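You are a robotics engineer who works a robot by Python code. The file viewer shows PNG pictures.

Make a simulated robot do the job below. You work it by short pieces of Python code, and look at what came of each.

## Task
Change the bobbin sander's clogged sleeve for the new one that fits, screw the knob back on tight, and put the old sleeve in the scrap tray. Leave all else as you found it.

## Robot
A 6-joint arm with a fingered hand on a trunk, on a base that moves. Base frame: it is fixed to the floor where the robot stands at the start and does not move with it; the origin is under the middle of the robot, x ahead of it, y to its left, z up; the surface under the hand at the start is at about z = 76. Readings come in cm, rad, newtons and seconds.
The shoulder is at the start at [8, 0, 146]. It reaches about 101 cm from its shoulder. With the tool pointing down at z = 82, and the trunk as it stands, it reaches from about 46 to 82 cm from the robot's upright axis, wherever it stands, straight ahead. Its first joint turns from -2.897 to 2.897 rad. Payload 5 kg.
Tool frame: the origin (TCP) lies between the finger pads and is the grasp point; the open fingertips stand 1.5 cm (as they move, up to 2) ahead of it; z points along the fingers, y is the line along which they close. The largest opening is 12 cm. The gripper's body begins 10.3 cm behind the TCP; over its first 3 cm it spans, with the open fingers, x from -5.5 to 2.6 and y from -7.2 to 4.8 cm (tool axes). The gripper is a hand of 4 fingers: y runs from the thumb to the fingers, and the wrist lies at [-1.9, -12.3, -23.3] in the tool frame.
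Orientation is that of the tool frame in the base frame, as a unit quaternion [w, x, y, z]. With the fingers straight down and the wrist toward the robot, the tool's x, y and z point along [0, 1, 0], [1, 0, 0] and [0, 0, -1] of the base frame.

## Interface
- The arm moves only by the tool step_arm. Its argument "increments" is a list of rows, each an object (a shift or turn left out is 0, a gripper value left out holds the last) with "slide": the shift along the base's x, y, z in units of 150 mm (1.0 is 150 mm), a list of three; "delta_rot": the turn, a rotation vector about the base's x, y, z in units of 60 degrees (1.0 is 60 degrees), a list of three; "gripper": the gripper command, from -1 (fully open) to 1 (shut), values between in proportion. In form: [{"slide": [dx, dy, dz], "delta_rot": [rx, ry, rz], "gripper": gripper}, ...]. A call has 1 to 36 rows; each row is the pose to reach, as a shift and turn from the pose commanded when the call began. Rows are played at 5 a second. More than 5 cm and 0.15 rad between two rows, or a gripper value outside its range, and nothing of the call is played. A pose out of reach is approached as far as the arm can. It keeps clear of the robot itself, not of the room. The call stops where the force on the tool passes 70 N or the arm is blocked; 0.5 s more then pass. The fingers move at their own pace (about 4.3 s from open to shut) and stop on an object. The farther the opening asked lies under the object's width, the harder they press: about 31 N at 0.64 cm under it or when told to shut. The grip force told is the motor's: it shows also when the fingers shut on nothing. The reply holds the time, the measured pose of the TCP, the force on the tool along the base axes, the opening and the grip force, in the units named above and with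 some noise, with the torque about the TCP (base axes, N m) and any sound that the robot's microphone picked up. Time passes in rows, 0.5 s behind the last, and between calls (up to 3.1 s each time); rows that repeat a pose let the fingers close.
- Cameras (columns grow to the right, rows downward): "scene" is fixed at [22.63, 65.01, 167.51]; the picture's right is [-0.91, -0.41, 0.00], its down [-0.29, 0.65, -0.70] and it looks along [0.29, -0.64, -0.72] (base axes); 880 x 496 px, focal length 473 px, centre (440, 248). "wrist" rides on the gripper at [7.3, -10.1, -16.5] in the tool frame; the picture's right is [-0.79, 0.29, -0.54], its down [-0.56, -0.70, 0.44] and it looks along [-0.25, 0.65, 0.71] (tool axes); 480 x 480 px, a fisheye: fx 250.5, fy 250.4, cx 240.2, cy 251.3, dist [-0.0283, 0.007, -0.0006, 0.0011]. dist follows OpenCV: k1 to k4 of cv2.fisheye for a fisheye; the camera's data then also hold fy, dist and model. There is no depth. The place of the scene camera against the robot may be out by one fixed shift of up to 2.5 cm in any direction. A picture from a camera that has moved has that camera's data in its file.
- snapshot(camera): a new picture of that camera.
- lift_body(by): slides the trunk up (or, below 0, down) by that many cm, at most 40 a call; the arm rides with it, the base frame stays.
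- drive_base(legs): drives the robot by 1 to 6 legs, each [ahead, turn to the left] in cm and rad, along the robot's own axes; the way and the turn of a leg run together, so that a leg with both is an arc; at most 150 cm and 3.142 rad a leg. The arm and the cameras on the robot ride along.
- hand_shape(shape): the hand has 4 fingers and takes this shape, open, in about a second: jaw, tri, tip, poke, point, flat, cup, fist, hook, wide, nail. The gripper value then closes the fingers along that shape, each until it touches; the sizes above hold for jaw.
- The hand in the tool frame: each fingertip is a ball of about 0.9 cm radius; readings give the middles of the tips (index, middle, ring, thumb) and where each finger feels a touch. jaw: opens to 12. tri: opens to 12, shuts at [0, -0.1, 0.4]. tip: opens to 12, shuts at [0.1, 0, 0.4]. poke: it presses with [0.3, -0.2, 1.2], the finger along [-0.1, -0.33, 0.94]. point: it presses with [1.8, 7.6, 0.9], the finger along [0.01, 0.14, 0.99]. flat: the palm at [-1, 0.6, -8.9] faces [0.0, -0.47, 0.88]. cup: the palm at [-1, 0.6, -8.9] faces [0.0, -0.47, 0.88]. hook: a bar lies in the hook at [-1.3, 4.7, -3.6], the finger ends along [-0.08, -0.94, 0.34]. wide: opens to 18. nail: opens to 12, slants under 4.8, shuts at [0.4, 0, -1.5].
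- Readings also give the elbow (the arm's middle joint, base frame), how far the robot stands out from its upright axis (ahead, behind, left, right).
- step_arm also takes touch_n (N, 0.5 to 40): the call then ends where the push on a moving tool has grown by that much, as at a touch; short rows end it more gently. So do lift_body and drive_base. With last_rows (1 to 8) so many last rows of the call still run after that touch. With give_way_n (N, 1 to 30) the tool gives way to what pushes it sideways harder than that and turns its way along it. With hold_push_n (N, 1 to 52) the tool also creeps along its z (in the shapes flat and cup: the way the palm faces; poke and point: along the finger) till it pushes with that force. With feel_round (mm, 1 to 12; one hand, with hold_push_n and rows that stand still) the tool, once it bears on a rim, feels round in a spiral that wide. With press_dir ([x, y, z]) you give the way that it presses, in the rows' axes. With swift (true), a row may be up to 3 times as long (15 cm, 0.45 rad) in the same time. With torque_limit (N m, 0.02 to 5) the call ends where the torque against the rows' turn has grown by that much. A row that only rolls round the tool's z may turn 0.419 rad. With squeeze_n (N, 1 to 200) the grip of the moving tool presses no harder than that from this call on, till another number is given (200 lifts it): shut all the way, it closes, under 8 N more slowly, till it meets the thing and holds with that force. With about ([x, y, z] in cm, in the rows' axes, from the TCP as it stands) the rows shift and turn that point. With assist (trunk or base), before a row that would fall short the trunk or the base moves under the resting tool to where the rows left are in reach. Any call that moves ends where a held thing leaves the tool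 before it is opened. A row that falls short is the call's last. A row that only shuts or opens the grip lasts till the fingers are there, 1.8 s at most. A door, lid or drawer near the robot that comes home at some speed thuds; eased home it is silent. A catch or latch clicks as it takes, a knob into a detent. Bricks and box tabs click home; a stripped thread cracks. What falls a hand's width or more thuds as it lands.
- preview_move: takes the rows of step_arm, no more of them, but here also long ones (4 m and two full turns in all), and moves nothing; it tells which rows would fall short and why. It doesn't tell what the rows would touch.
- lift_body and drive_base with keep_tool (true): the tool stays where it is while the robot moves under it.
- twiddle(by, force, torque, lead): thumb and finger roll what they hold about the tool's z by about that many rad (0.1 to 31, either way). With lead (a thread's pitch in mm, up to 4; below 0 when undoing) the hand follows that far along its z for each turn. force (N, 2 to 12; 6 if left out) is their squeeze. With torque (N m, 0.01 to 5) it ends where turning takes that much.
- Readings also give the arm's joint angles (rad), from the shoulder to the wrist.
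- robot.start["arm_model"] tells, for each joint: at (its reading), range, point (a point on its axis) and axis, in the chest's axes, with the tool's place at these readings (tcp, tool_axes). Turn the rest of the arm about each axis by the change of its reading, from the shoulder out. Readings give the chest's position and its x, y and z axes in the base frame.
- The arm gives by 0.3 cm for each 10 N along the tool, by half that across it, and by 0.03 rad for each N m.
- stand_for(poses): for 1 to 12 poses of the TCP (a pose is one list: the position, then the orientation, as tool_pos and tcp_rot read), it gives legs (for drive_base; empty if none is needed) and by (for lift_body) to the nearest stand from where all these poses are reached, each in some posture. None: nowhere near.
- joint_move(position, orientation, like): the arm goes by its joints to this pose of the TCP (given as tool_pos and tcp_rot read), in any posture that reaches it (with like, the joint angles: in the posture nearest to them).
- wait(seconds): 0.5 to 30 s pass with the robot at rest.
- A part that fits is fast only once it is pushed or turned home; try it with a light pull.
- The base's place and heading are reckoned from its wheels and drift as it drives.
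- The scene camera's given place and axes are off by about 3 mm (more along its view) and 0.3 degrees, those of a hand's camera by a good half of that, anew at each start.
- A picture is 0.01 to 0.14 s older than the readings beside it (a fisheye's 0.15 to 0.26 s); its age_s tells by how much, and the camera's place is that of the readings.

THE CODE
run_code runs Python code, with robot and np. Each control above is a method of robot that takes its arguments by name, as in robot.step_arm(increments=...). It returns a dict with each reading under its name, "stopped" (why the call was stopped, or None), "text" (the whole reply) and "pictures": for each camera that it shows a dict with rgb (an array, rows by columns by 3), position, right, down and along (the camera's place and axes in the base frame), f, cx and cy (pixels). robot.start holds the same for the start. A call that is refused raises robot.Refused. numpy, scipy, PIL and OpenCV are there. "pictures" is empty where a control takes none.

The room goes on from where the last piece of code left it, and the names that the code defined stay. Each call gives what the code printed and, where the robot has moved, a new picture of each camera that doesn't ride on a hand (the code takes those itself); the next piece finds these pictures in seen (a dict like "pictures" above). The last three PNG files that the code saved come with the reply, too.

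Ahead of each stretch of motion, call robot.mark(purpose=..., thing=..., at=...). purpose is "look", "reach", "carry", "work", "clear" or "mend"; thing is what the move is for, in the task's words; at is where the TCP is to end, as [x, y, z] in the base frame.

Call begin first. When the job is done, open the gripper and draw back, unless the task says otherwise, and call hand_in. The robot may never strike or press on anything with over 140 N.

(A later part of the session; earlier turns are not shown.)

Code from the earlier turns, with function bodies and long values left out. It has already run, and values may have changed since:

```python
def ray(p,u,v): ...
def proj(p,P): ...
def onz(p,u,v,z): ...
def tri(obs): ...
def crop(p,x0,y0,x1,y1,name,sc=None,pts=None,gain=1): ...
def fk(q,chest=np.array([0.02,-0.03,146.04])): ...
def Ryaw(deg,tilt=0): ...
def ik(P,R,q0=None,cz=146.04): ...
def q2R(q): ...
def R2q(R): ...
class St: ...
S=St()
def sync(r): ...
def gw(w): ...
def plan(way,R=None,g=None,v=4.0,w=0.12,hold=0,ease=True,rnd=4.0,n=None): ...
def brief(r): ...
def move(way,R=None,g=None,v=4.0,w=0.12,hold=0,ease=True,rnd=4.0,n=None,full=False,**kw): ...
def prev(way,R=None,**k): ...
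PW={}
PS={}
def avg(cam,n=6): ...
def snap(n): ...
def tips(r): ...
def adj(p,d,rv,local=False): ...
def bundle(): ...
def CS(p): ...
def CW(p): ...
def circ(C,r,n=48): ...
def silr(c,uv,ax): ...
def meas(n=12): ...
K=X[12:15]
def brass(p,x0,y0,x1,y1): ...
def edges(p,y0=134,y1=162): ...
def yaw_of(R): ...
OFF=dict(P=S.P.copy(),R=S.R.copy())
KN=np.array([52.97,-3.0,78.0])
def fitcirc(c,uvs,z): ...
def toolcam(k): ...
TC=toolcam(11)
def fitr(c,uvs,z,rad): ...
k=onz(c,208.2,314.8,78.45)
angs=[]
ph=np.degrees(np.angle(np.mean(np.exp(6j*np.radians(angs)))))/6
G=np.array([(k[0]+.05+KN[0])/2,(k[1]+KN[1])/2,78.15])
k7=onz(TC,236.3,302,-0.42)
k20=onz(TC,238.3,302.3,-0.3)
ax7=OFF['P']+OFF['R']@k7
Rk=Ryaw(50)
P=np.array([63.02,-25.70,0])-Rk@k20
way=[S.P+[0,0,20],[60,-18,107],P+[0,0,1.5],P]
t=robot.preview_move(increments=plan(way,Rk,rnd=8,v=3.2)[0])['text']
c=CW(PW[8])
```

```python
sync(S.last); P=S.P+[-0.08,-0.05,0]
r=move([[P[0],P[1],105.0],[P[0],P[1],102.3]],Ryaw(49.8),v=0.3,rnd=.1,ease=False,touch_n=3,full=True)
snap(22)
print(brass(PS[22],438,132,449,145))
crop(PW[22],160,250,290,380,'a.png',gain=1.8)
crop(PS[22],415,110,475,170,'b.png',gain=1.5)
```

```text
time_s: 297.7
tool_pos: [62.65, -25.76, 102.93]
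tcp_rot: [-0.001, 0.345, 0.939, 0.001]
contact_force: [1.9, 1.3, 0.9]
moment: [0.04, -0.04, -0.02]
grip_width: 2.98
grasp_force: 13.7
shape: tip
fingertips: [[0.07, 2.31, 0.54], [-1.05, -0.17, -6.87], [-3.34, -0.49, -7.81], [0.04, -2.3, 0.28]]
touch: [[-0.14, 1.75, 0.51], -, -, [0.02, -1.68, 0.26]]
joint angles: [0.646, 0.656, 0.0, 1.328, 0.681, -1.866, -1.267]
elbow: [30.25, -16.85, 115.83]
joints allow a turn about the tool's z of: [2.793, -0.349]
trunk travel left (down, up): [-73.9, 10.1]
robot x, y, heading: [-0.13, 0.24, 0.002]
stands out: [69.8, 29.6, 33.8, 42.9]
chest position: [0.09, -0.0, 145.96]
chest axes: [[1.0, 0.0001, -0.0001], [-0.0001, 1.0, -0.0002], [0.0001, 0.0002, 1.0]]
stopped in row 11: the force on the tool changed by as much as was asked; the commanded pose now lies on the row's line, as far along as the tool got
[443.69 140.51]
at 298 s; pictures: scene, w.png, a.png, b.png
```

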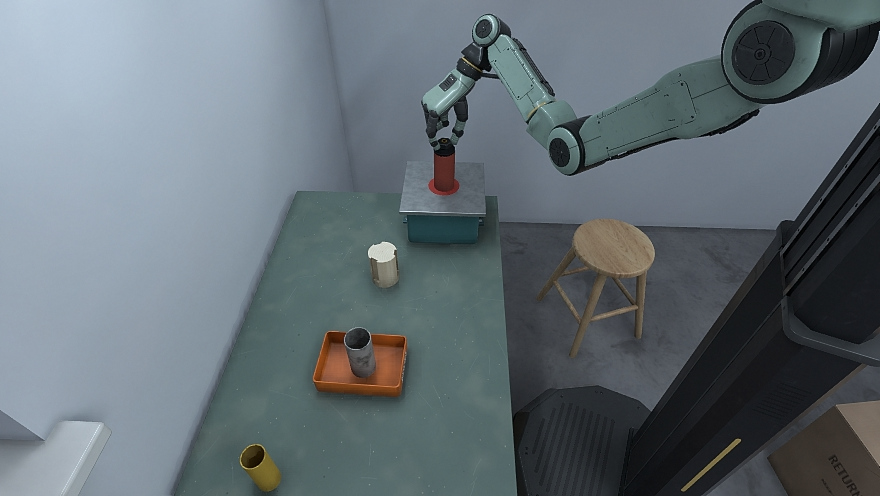

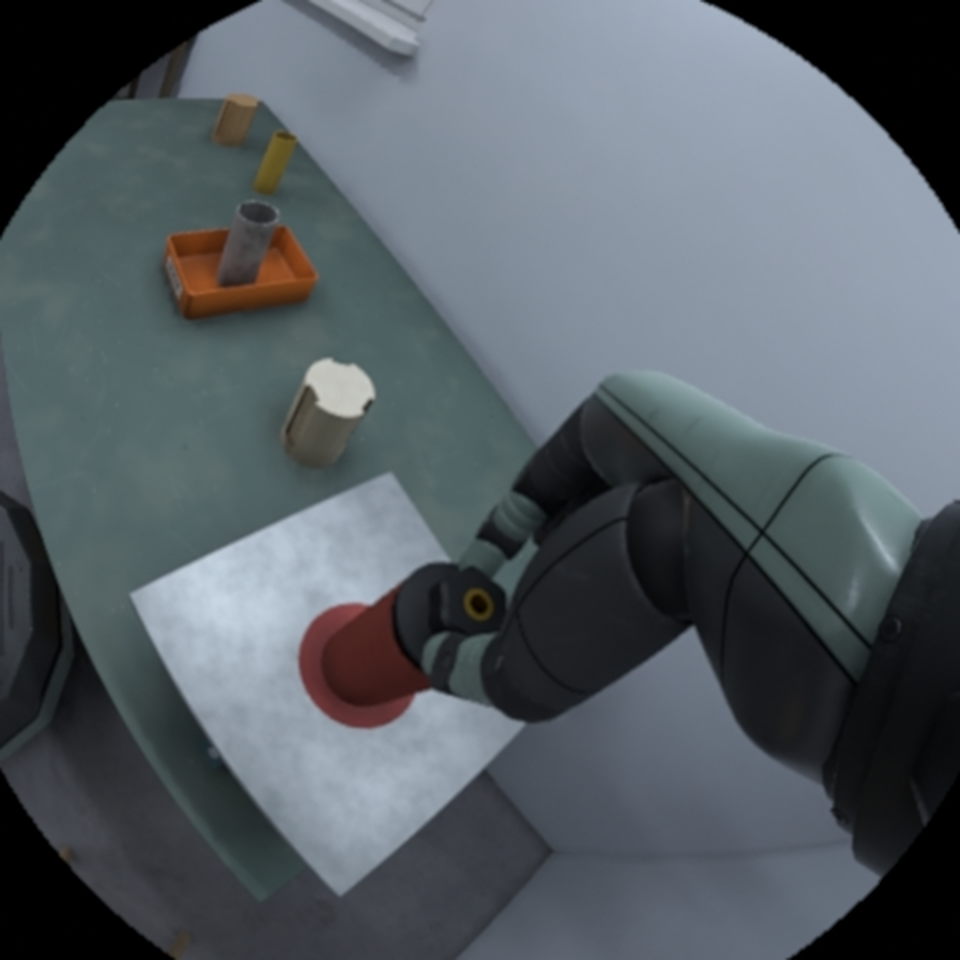

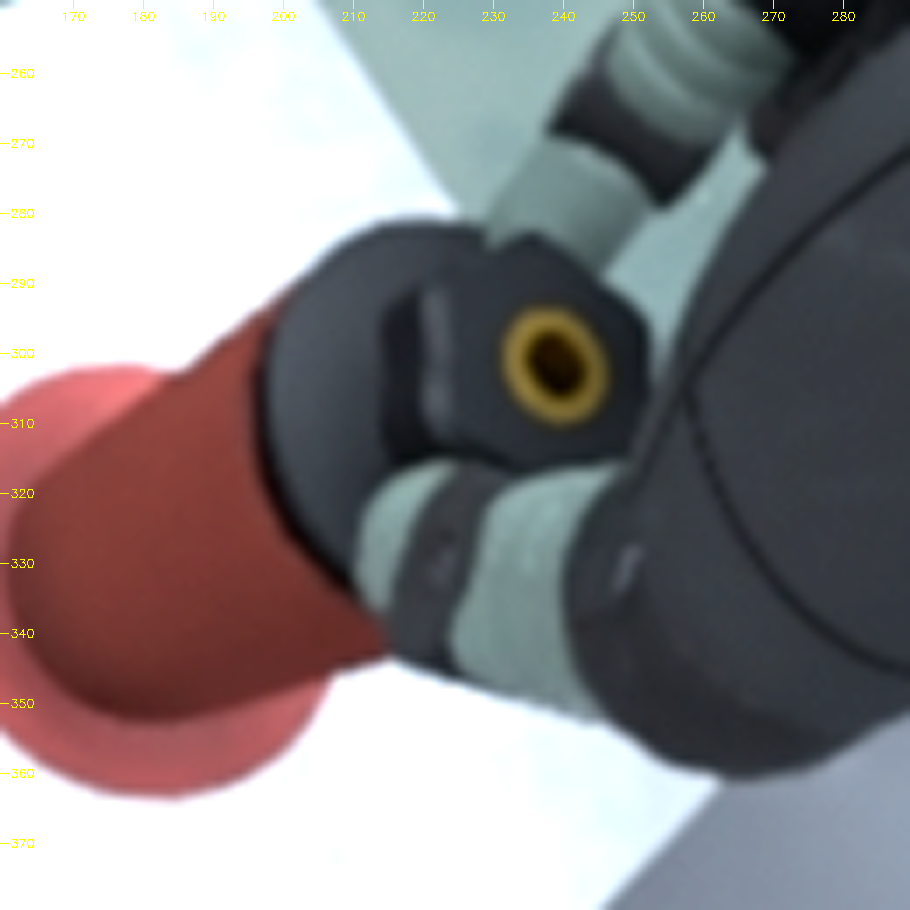

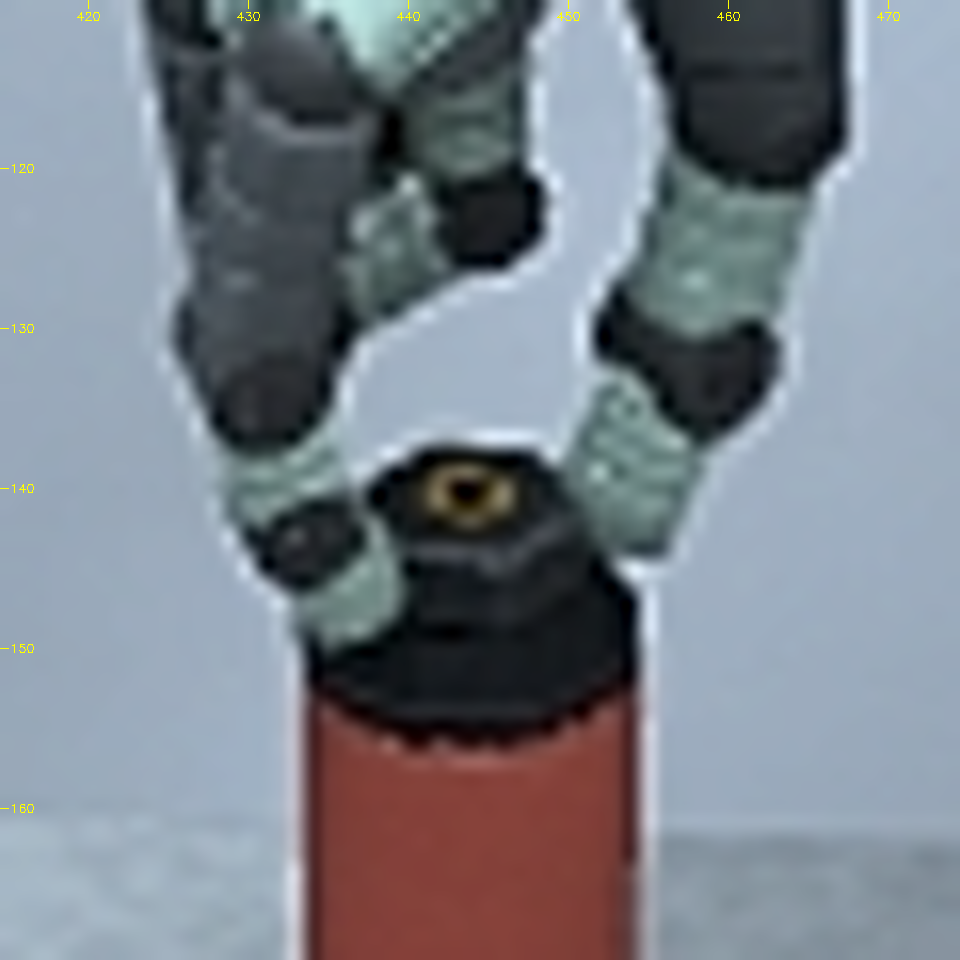

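```python
robot.mark(purpose='work',thing='knob of the bobbin sander',at=[63.0,-25.7,102.35])
r=robot.twiddle(by=28,force=10,torque=0.3,lead=1.25); print(r['text']); sync(r)
snap(23)
print(brass(PS[23],438,132,449,146),edges(PS[23]))
crop(PW[23],180,250,290,370,'a.png',gain=1.8)
crop(PS[23],415,110,475,170,'b.png',gain=1.5)
```

```text
time_s: 375.8
tool_pos: [64.66, -25.98, 102.45]
tcp_rot: [0.004, 0.997, -0.081, 0.002]
contact_force: [-0.4, 0.9, -0.1]
mean force: [2.68, -1.75, -0.89]
moment: [-0.02, 0.0, -0.01]
grip_width: 3.98
grasp_force: 0.1
shape: tip
fingertips: [[-0.01, 2.9, 0.55], [-1.22, -0.52, -5.57], [-3.28, -0.84, -6.6], [-0.02, -2.97, 0.25]]
joint angles: [0.229, 0.592, 0.0, 1.426, -0.691, -1.878, 1.241]
elbow: [33.37, -5.9, 114.38]
trunk travel left (down, up): [-73.9, 10.1]
robot x, y, heading: [-0.13, 0.24, 0.002]
stands out: [75.7, 29.6, 33.8, 33.8]
chest position: [0.05, -0.02, 145.97]
chest axes: [[1.0, 0.0, 0.0001], [0.0, 1.0, 0.0], [-0.0001, 0.0, 1.0]]
fingers rolled: 21.747
strokes: 30
[443.82 141.91] [87 76 75 72 70 52 11 38 52 54 21 21 29 17 13 14 15  7 18 16 16 14 12 48
 40 40 40 40]
at 376 s; pictures: scene, w.png, a.png, b.png
```

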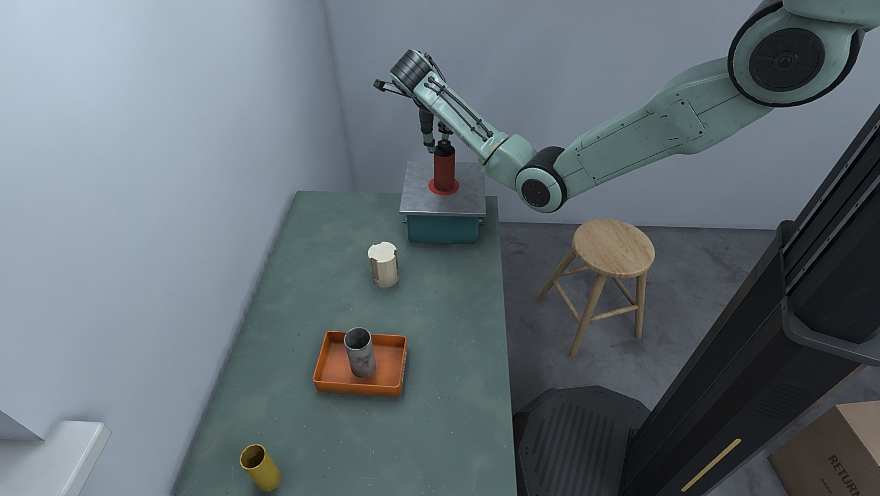

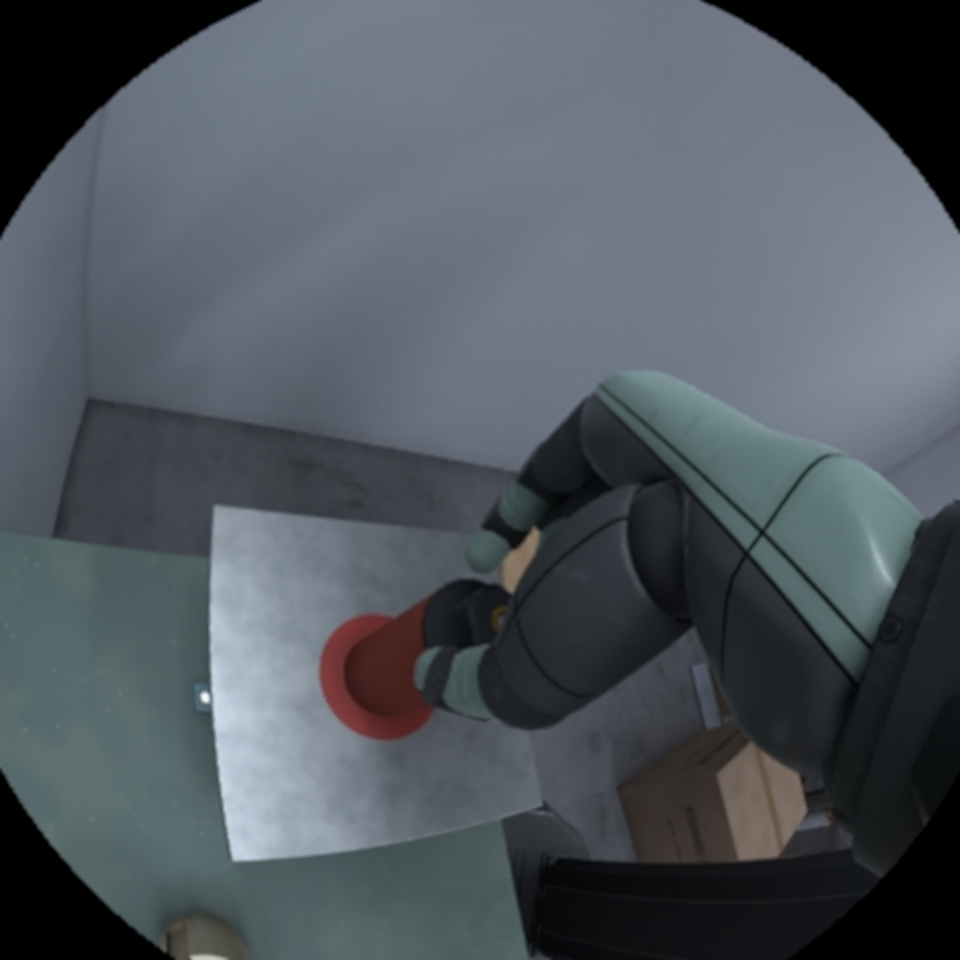

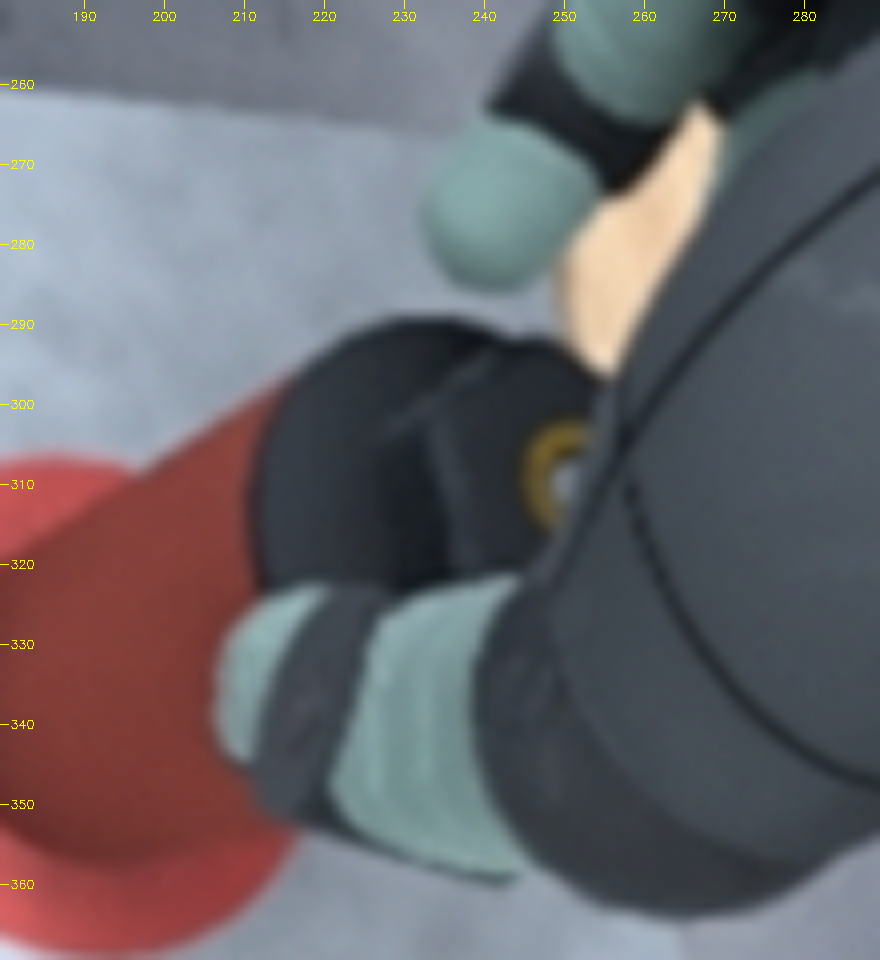

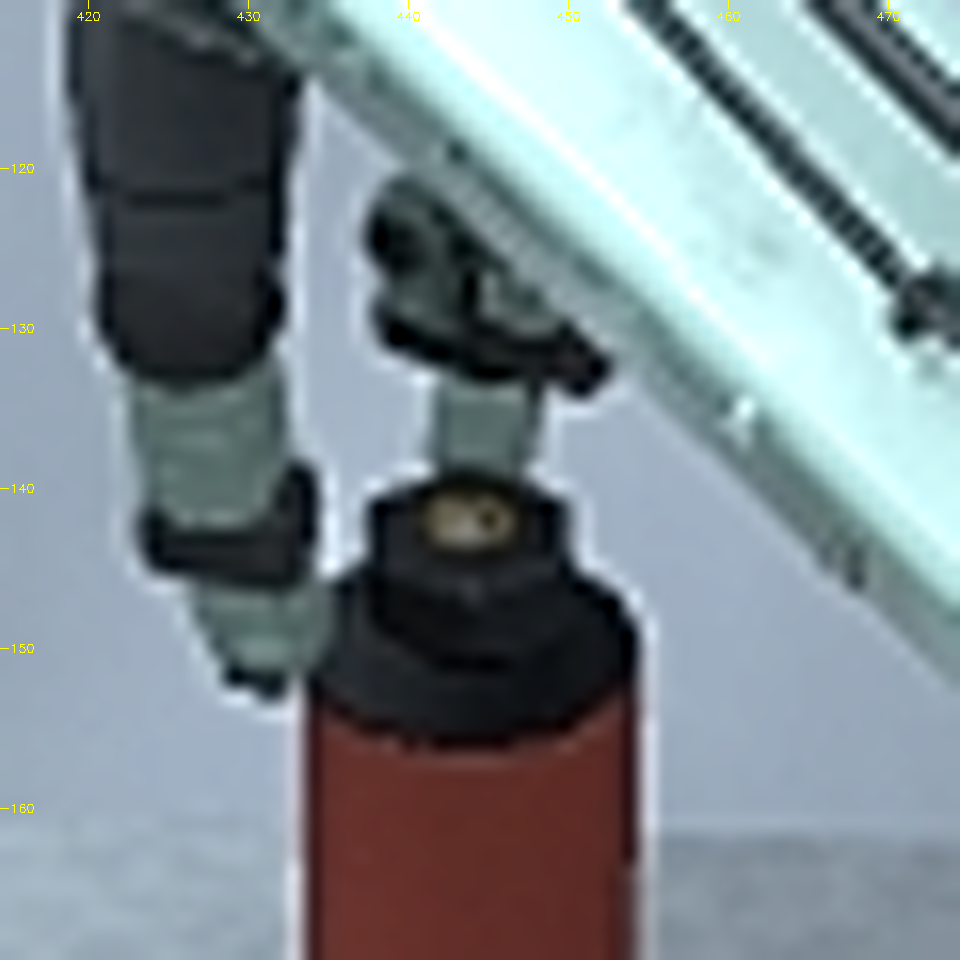

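```python
c=CW(PW[23]); k=onz(c,252,310,102.72); print(k)
for uv in [(233,301),(246,292),(237,319)]:
    d=onz(c,*uv,102.57)-k; print(np.hypot(*d[:2]).round(2),np.degrees(np.arctan2(d[1],d[0])).round(0))
robot.mark(purpose='mend',thing='knob of the bobbin sander',at=[63.0,-25.7,102.4])
Pt=np.array([63.0,-25.7,102.4]); rows,P,R=plan([Pt],Ryaw(27),g=gw(5.2),w=0.145)
for i,row in enumerate(rows): row['slide']=((Pt-S.P)/15*min(1,(i+1)/4)).tolist()
r=robot.step_arm(increments=rows); brief(r); sync(r)
snap(24)
crop(PW[24],180,250,290,370,'a.png',gain=1.8)
crop(PS[24],415,110,475,170,'b.png',gain=1.5)
print(brass(PS[24],437,136,451,147),edges(PS[24]))
```

```text
[ 63.28 -25.68 102.72]
1.83 -5.0
1.66 -63.0
1.68 46.0
t 380.3 pos [63.04, -25.63, 102.39] q [0.002, 0.523, 0.852, -0.001] F [-0.2, -0.6, -0.3] M [0.02, 0.02, 0.02] w 4.99 gf 0.1 stopped None
[443.85 142.03] [119 118 118 118 127  89  13  46  64  66  24  28  51  30  20  23  24  13
  26  25  24  23  22  71  58  58  58  57]
at 380 s; pictures: scene, w.png, a.png, b.png
```

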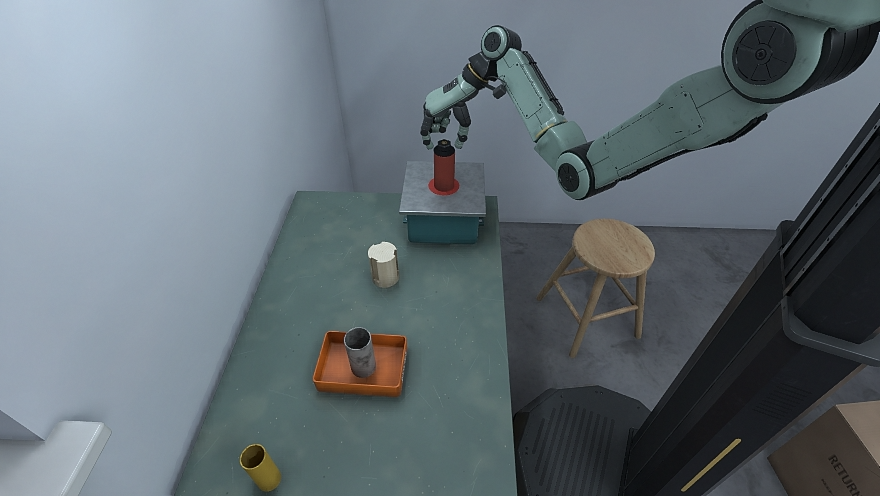

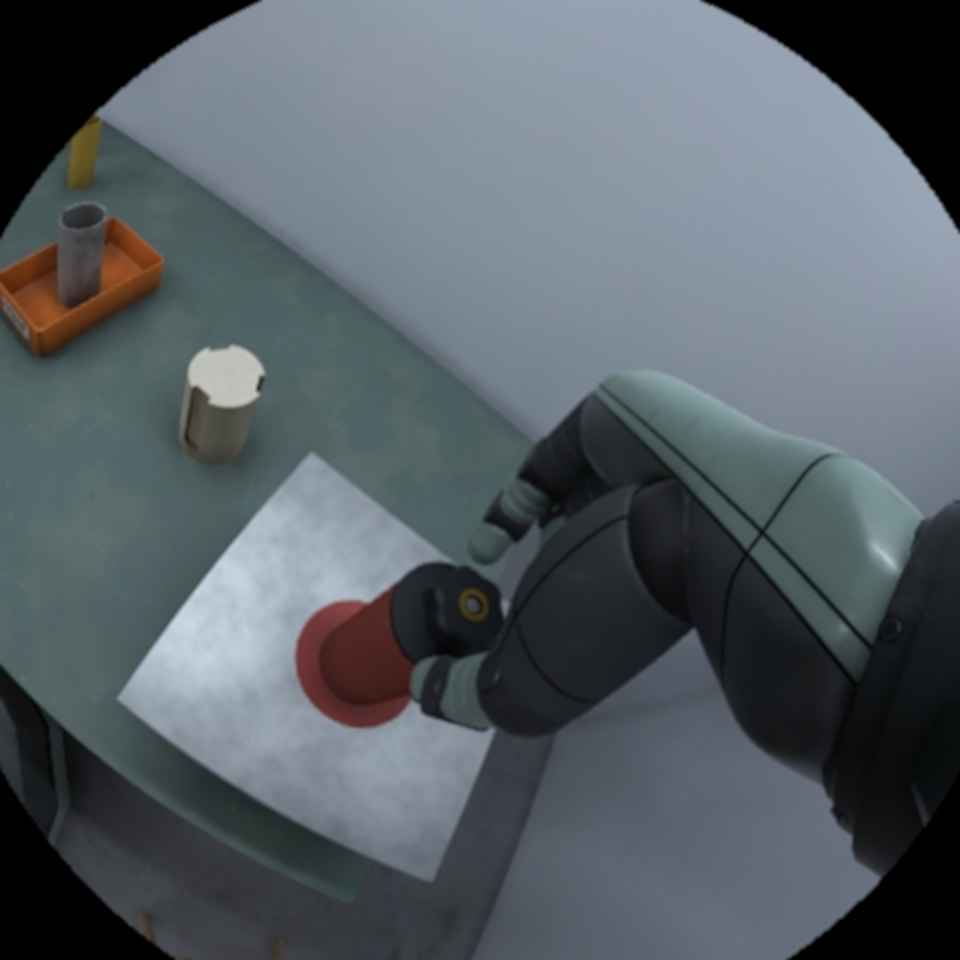

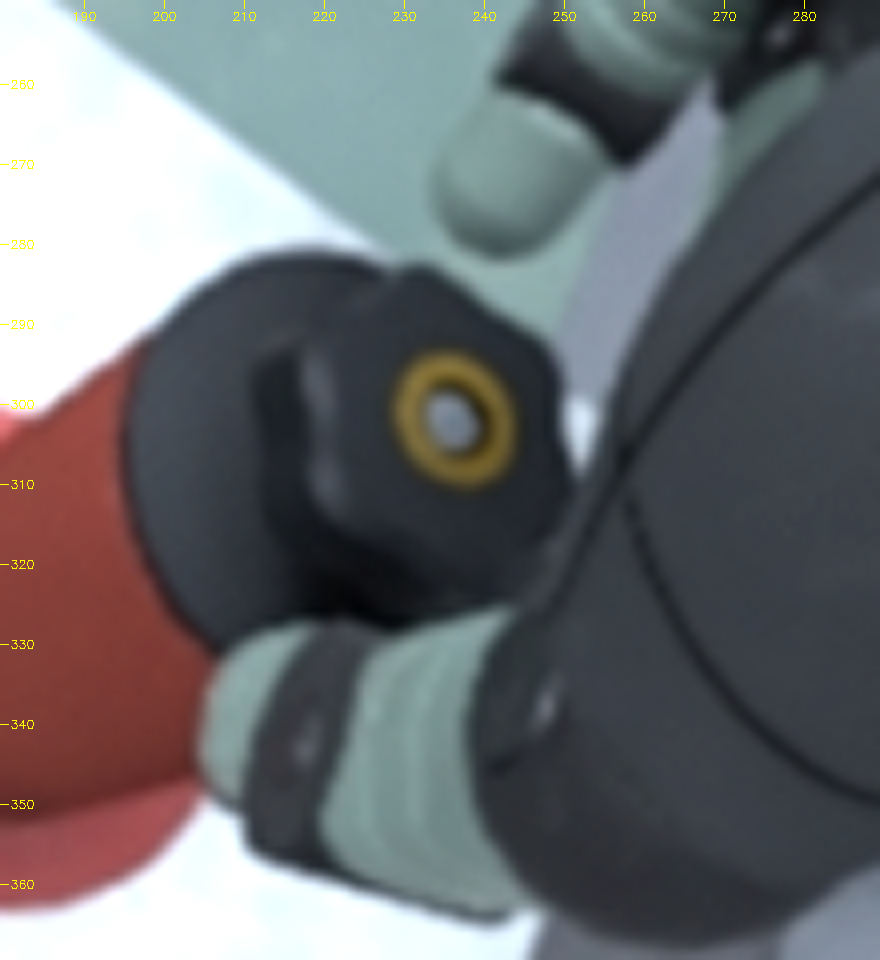

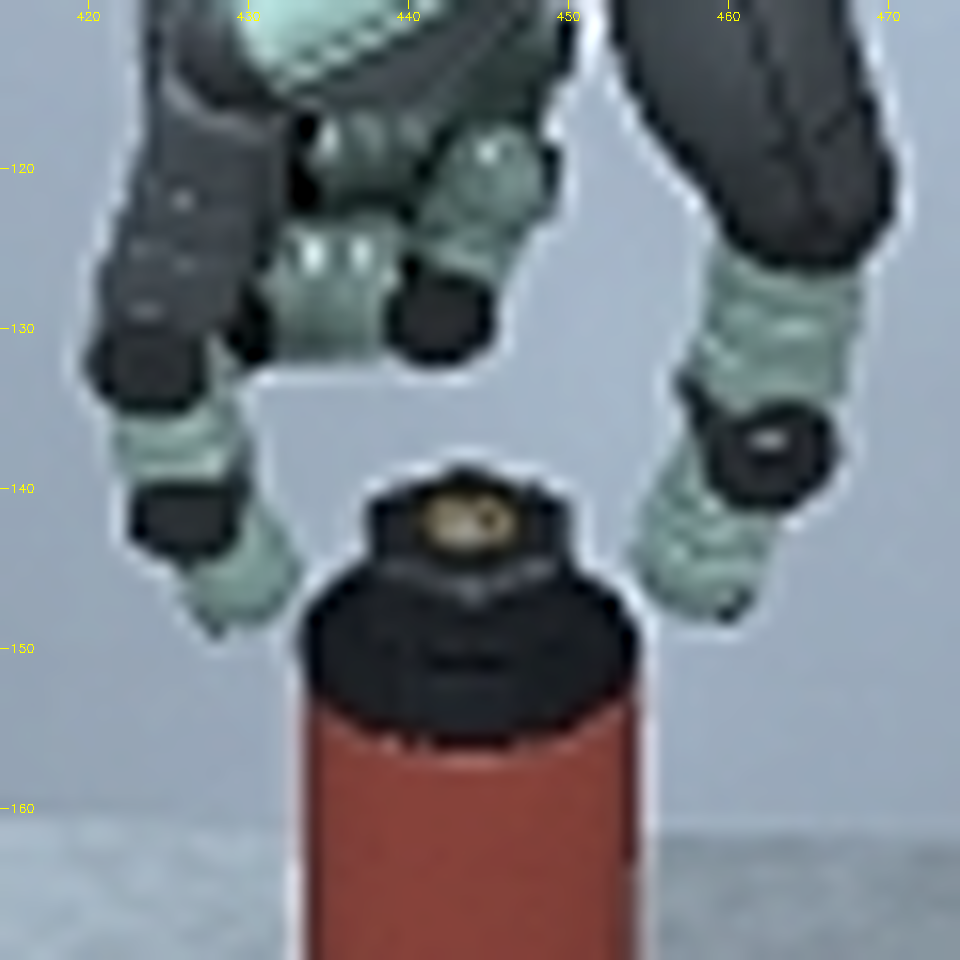

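```python
robot.mark(purpose='work',thing='knob of the bobbin sander',at=[63.0,-25.7,102.4])
r=move([S.P],g=gw(1.5),ease=False,hold=1,squeeze_n=200); 
r=move([S.P+[0,0,-0.03]],Ryaw(-90),w=0.07,ease=False,torque_limit=0.6,full=True)
print(yaw_of(q2R(r['tcp_rot'])))
snap(25)
crop(PW[25],180,250,290,370,'a.png',gain=1.8)
crop(PS[25],415,110,475,170,'b.png',gain=1.5)
print(brass(PS[25],437,136,451,147),edges(PS[25]))
```

```text
t 381.8 pos [62.97, -25.74, 102.09] q [0.001, 0.524, 0.852, 0.0] F [-2.1, 4.7, -0.3] M [-0.02, 0.05, 0.15] w 2.94 gf 20.4 stopped None
time_s: 388.7
tool_pos: [63.76, -25.05, 102.29]
tcp_rot: [-0.006, 0.98, 0.199, 0.015]
contact_force: [0.6, 3.4, 0.6]
moment: [0.08, -0.07, -0.03]
grip_width: 1.59
grasp_force: 0.1
shape: tip
fingertips: [[-0.13, 3.55, 0.65], [-1.13, -0.41, -5.6], [-3.22, -0.87, -6.52], [0.18, -2.03, 0.47]]
touch: [-, -, -, [-0.04, -1.21, 0.45]]
joint angles: [0.286, 0.424, 0.0, 1.716, -0.466, -1.667, 0.731]
elbow: [27.33, -5.97, 110.46]
joints allow a turn about the tool's z of: [0.698, -2.618]
trunk travel left (down, up): [-73.9, 10.1]
robot x, y, heading: [-0.14, -0.01, -0.008]
stands out: [68.2, 29.6, 33.8, 33.8]
chest position: [-0.25, -0.22, 145.92]
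chest axes: [[1.0, -0.0043, 0.0022], [0.0043, 1.0, 0.002], [-0.0022, -0.002, 1.0]]
stopped in row 25: the held thing left the tool; the commanded pose is now the measured one
-67.03776451090954
[445.47 142.29] [24 74 71 78 99 79 44 50 60 60 41 25 16 19 34 37 34 29 33 18 12  6 16 54
 45 45 45 45]
at 389 s; pictures: scene, w.png, a.png, b.png
```

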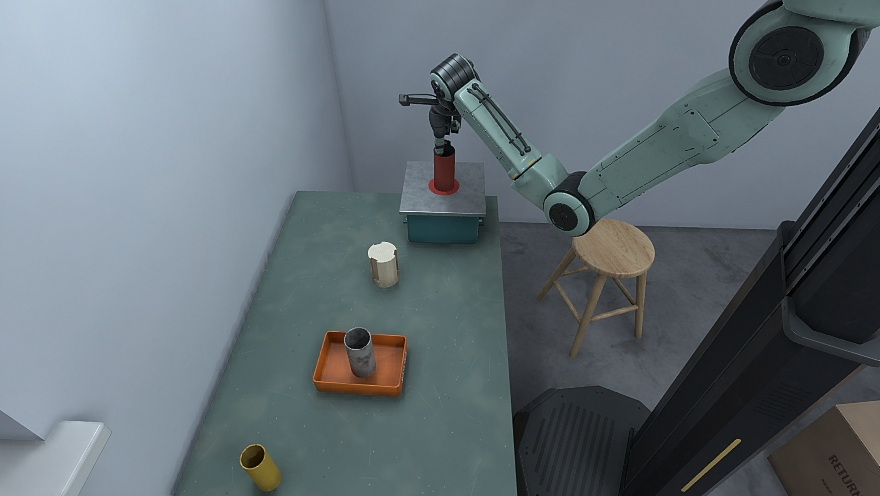

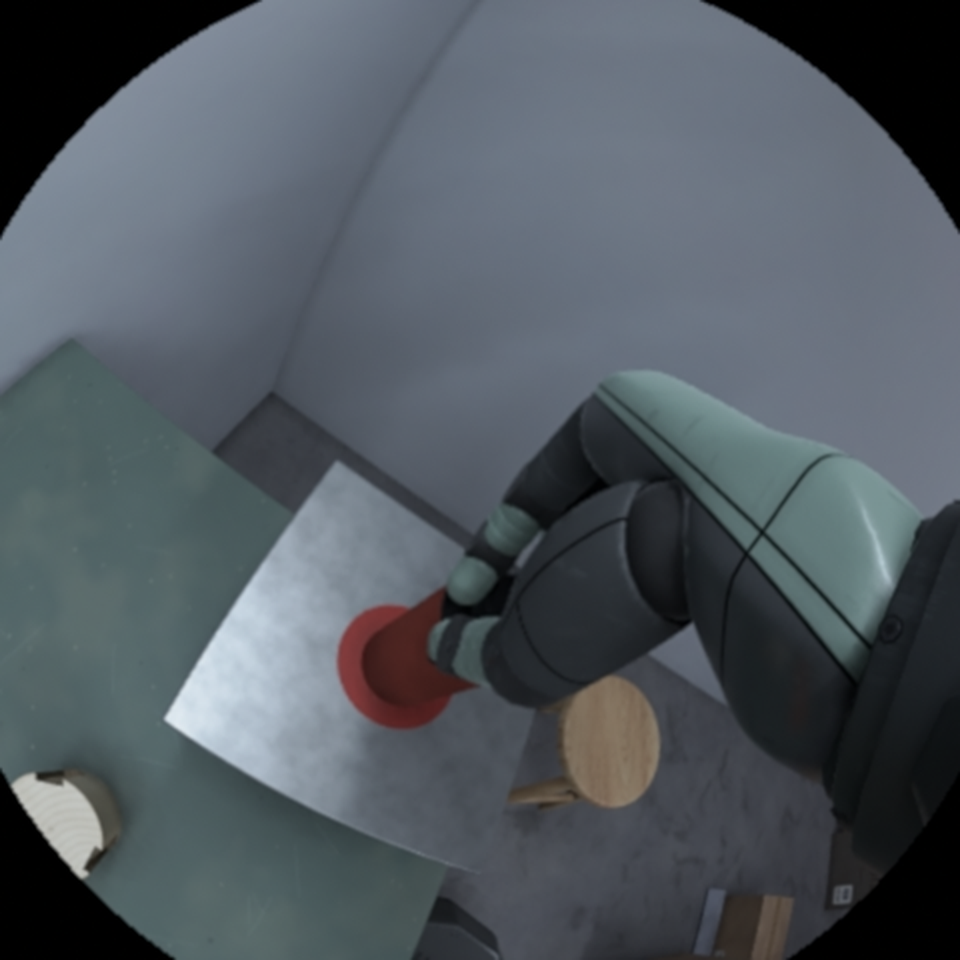

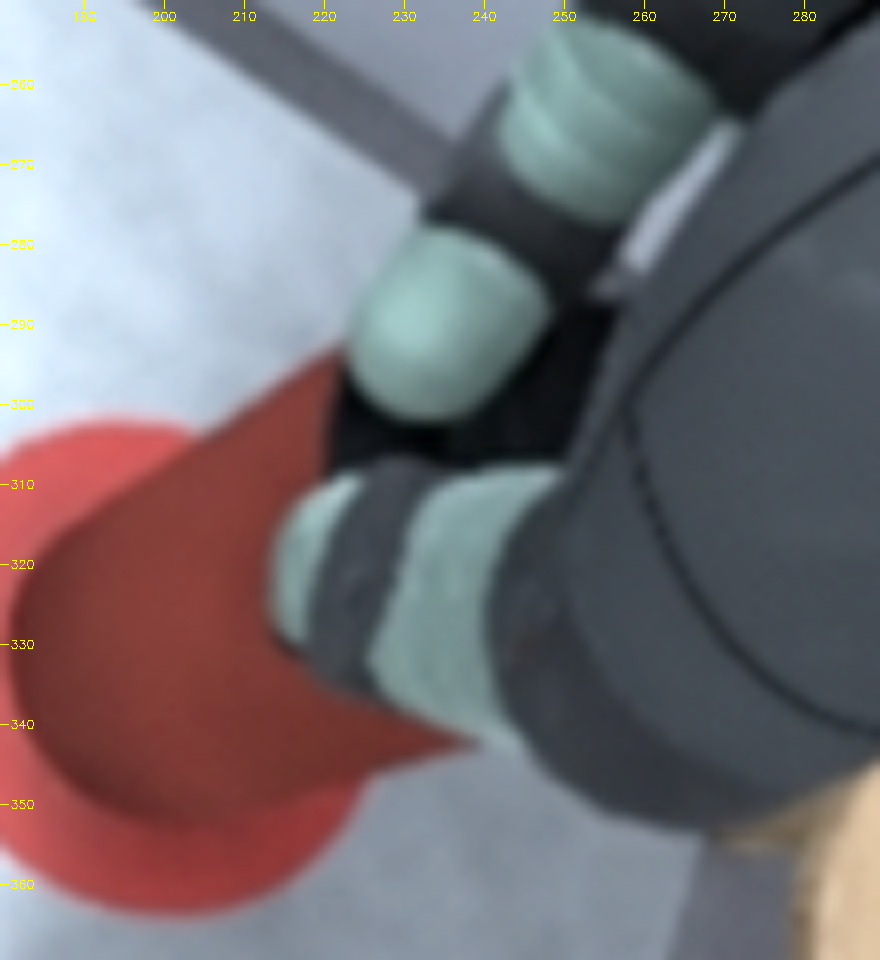

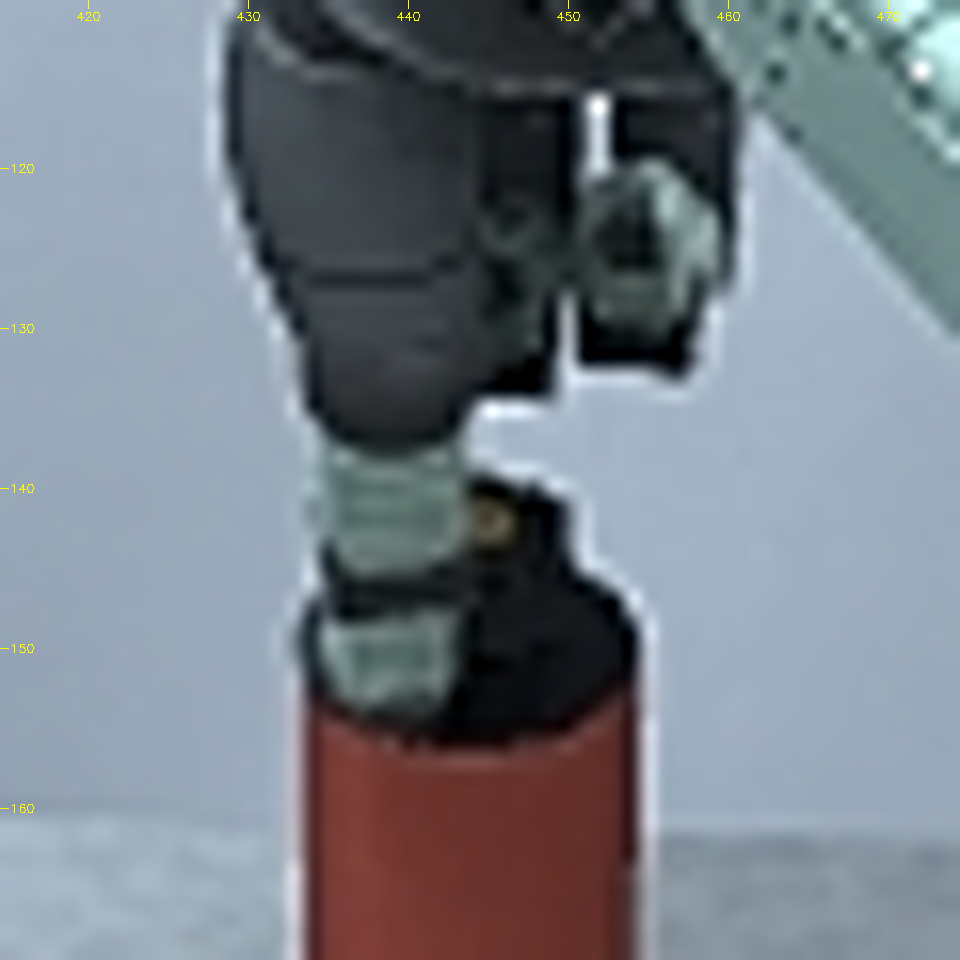

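```python
robot.mark(purpose='mend',thing='knob of the bobbin sander',at=[63.0,-25.7,102.4])
print(PW[25]['position']-S.R@np.array([7.27,-10.06,-16.43]))
r=move([S.P],g=gw(5.5),ease=False,full=True); sync(r)
snap(26)
crop(PW[26],150,250,290,380,'a.png',gain=1.8)
crop(PS[26],415,110,475,170,'b.png',gain=1.5,pts=proj(CS(PS[26]),tips(r)[[0,3]]))
```

```text
[ 63.76 -25.04 102.31]
time_s: 390.1
tool_pos: [63.87, -24.52, 102.26]
tcp_rot: [-0.004, 0.98, 0.201, 0.011]
contact_force: [0.5, 0.2, -0.7]
mean force: [0.73, -0.33, -0.14]
moment: [-0.04, 0.01, -0.02]
grip_width: 5.56
grasp_force: 0.0
shape: tip
fingertips: [[-0.03, 3.74, 0.48], [-1.13, -0.41, -5.6], [-3.22, -0.87, -6.52], [0.02, -3.74, 0.33]]
joint angles: [0.286, 0.426, 0.0, 1.714, -0.469, -1.67, 0.728]
elbow: [27.45, -5.62, 110.71]
joints allow a turn about the tool's z of: [0.698, -2.618]
trunk travel left (down, up): [-73.9, 10.1]
robot x, y, heading: [-0.72, -0.04, 0.0]
stands out: [68.3, 29.6, 33.8, 33.8]
chest position: [-0.07, 0.12, 145.97]
chest axes: [[1.0, 0.0002, -0.0001], [-0.0002, 1.0, -0.0003], [0.0001, 0.0003, 1.0]]
at 390 s; pictures: scene, w.png, a.png, b.png
```

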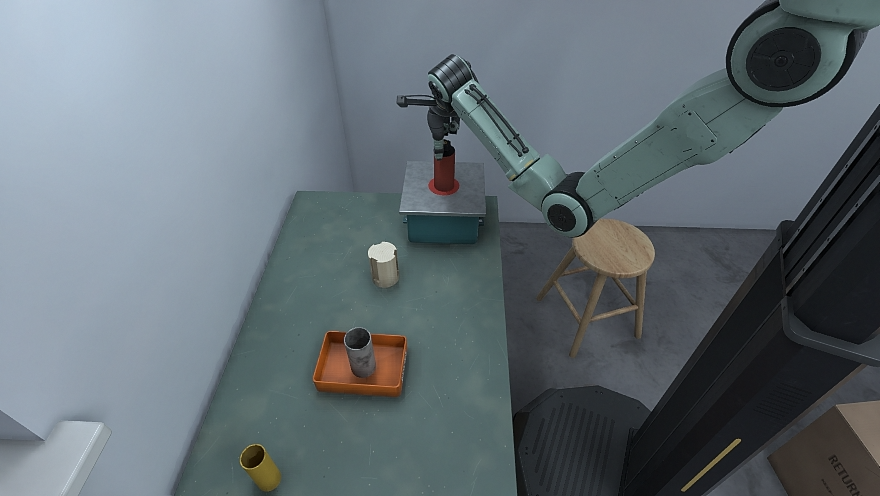

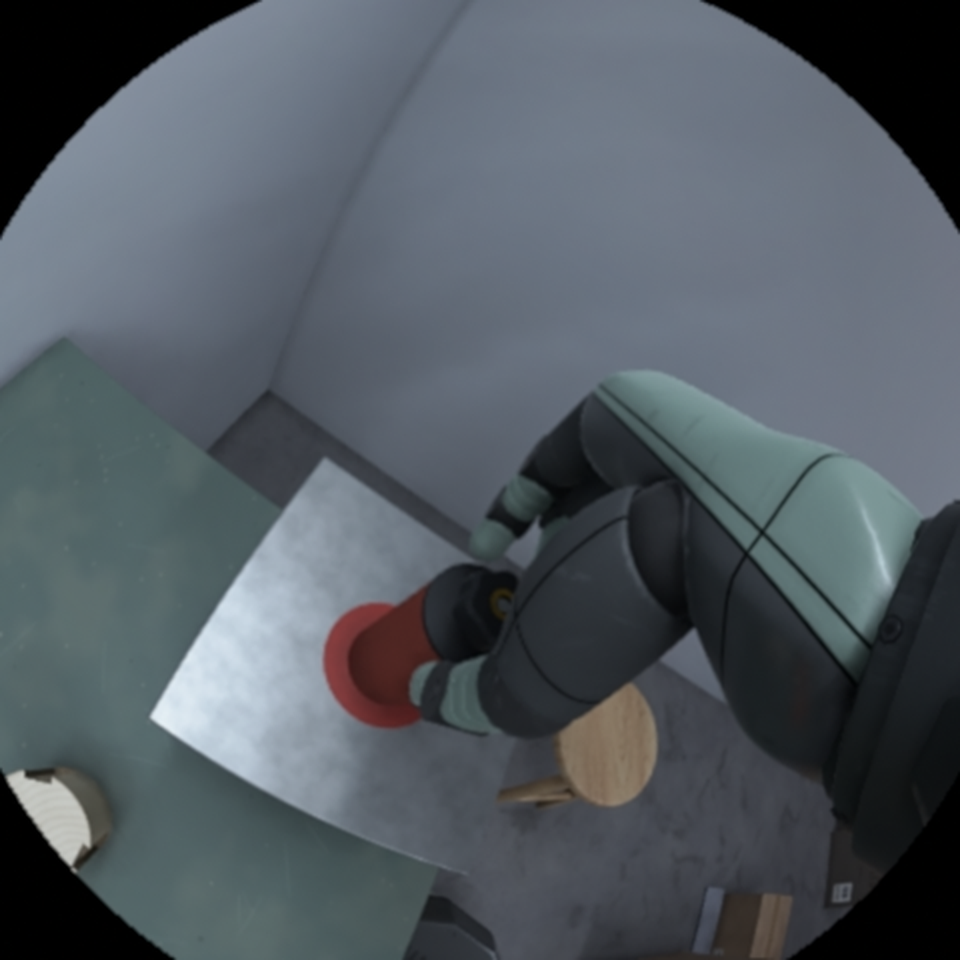

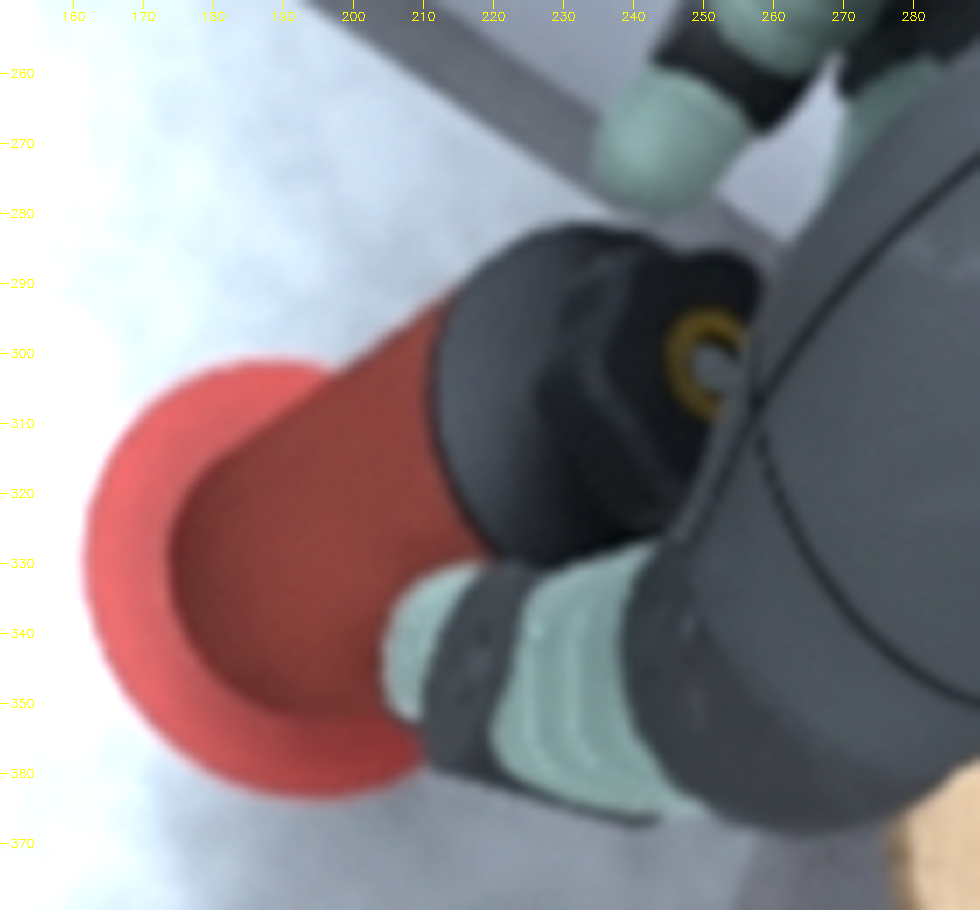

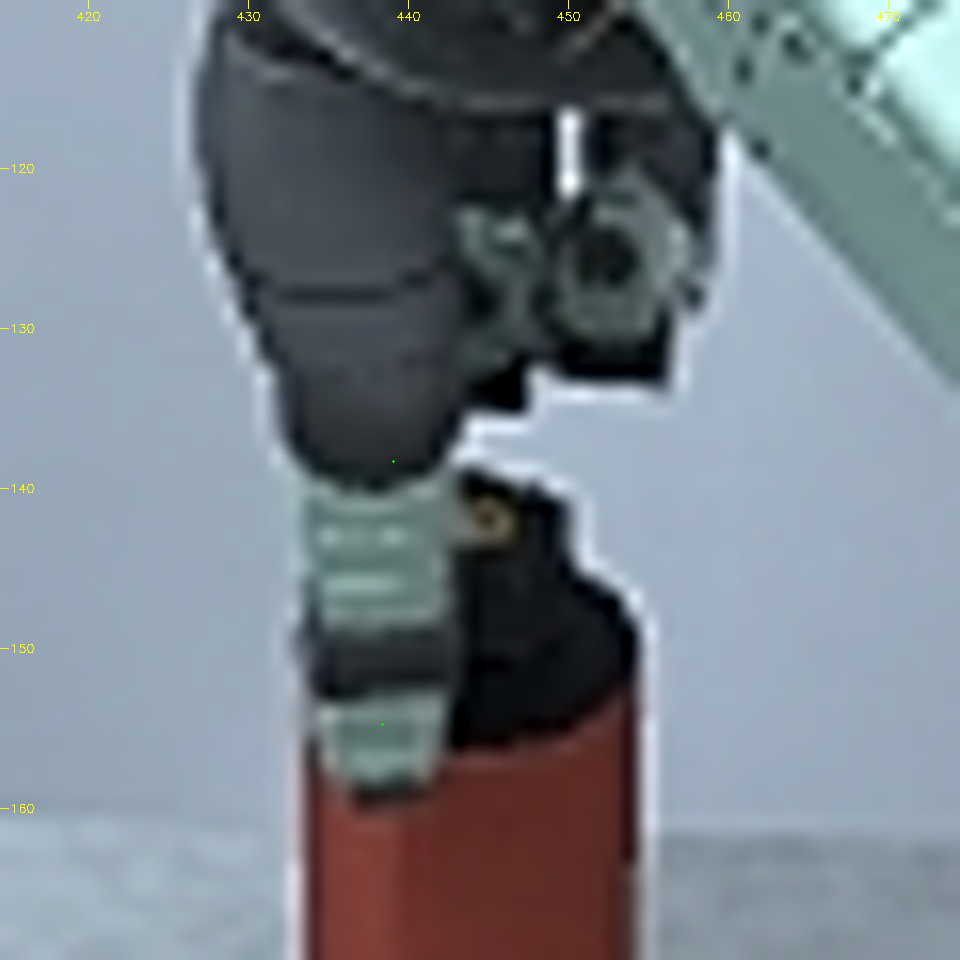

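```python
c=CW(PW[26]); k=onz(c,252,301.8,102.72); print(k)
for uv in [(234,302),(239.5,286),(256,287)]:
    d=onz(c,*uv,102.57)-k; print(np.hypot(*d[:2]).round(2),np.degrees(np.arctan2(d[1],d[0])).round(0))
Pt=np.array([63.05,-25.65,102.4]); rows,P,R=plan([Pt],Ryaw(-31),w=0.11)
for i,row in enumerate(rows): row['slide']=((Pt-S.P)/15*min(1,(i+1)/4)).tolist()
r=robot.step_arm(increments=rows); brief(r); sync(r)
snap(27)
crop(PW[27],180,250,290,370,'a.png',gain=1.8)
crop(PS[27],415,110,475,170,'b.png',gain=1.5)
print(brass(PS[27],437,136,451,147),edges(PS[27]))
```

```text
[ 63.04 -25.53 102.72]
1.67 53.0
1.68 -5.0
1.64 -67.0
t 392.0 pos [63.25, -25.66, 102.27] q [0.001, 0.87, 0.493, -0.001] F [-0.1, 0.4, 0.2] M [0.01, -0.02, 0.04] w 5.56 gf 0.1 stopped None
[443.91 142.  ] [118 118 118 118 127  89  14  42  59  61  25  28  34  23  17  18  18  11
  29  26  27  25  20  70  57  57  56  57]
at 392 s; pictures: scene, w.png, a.png, b.png
```

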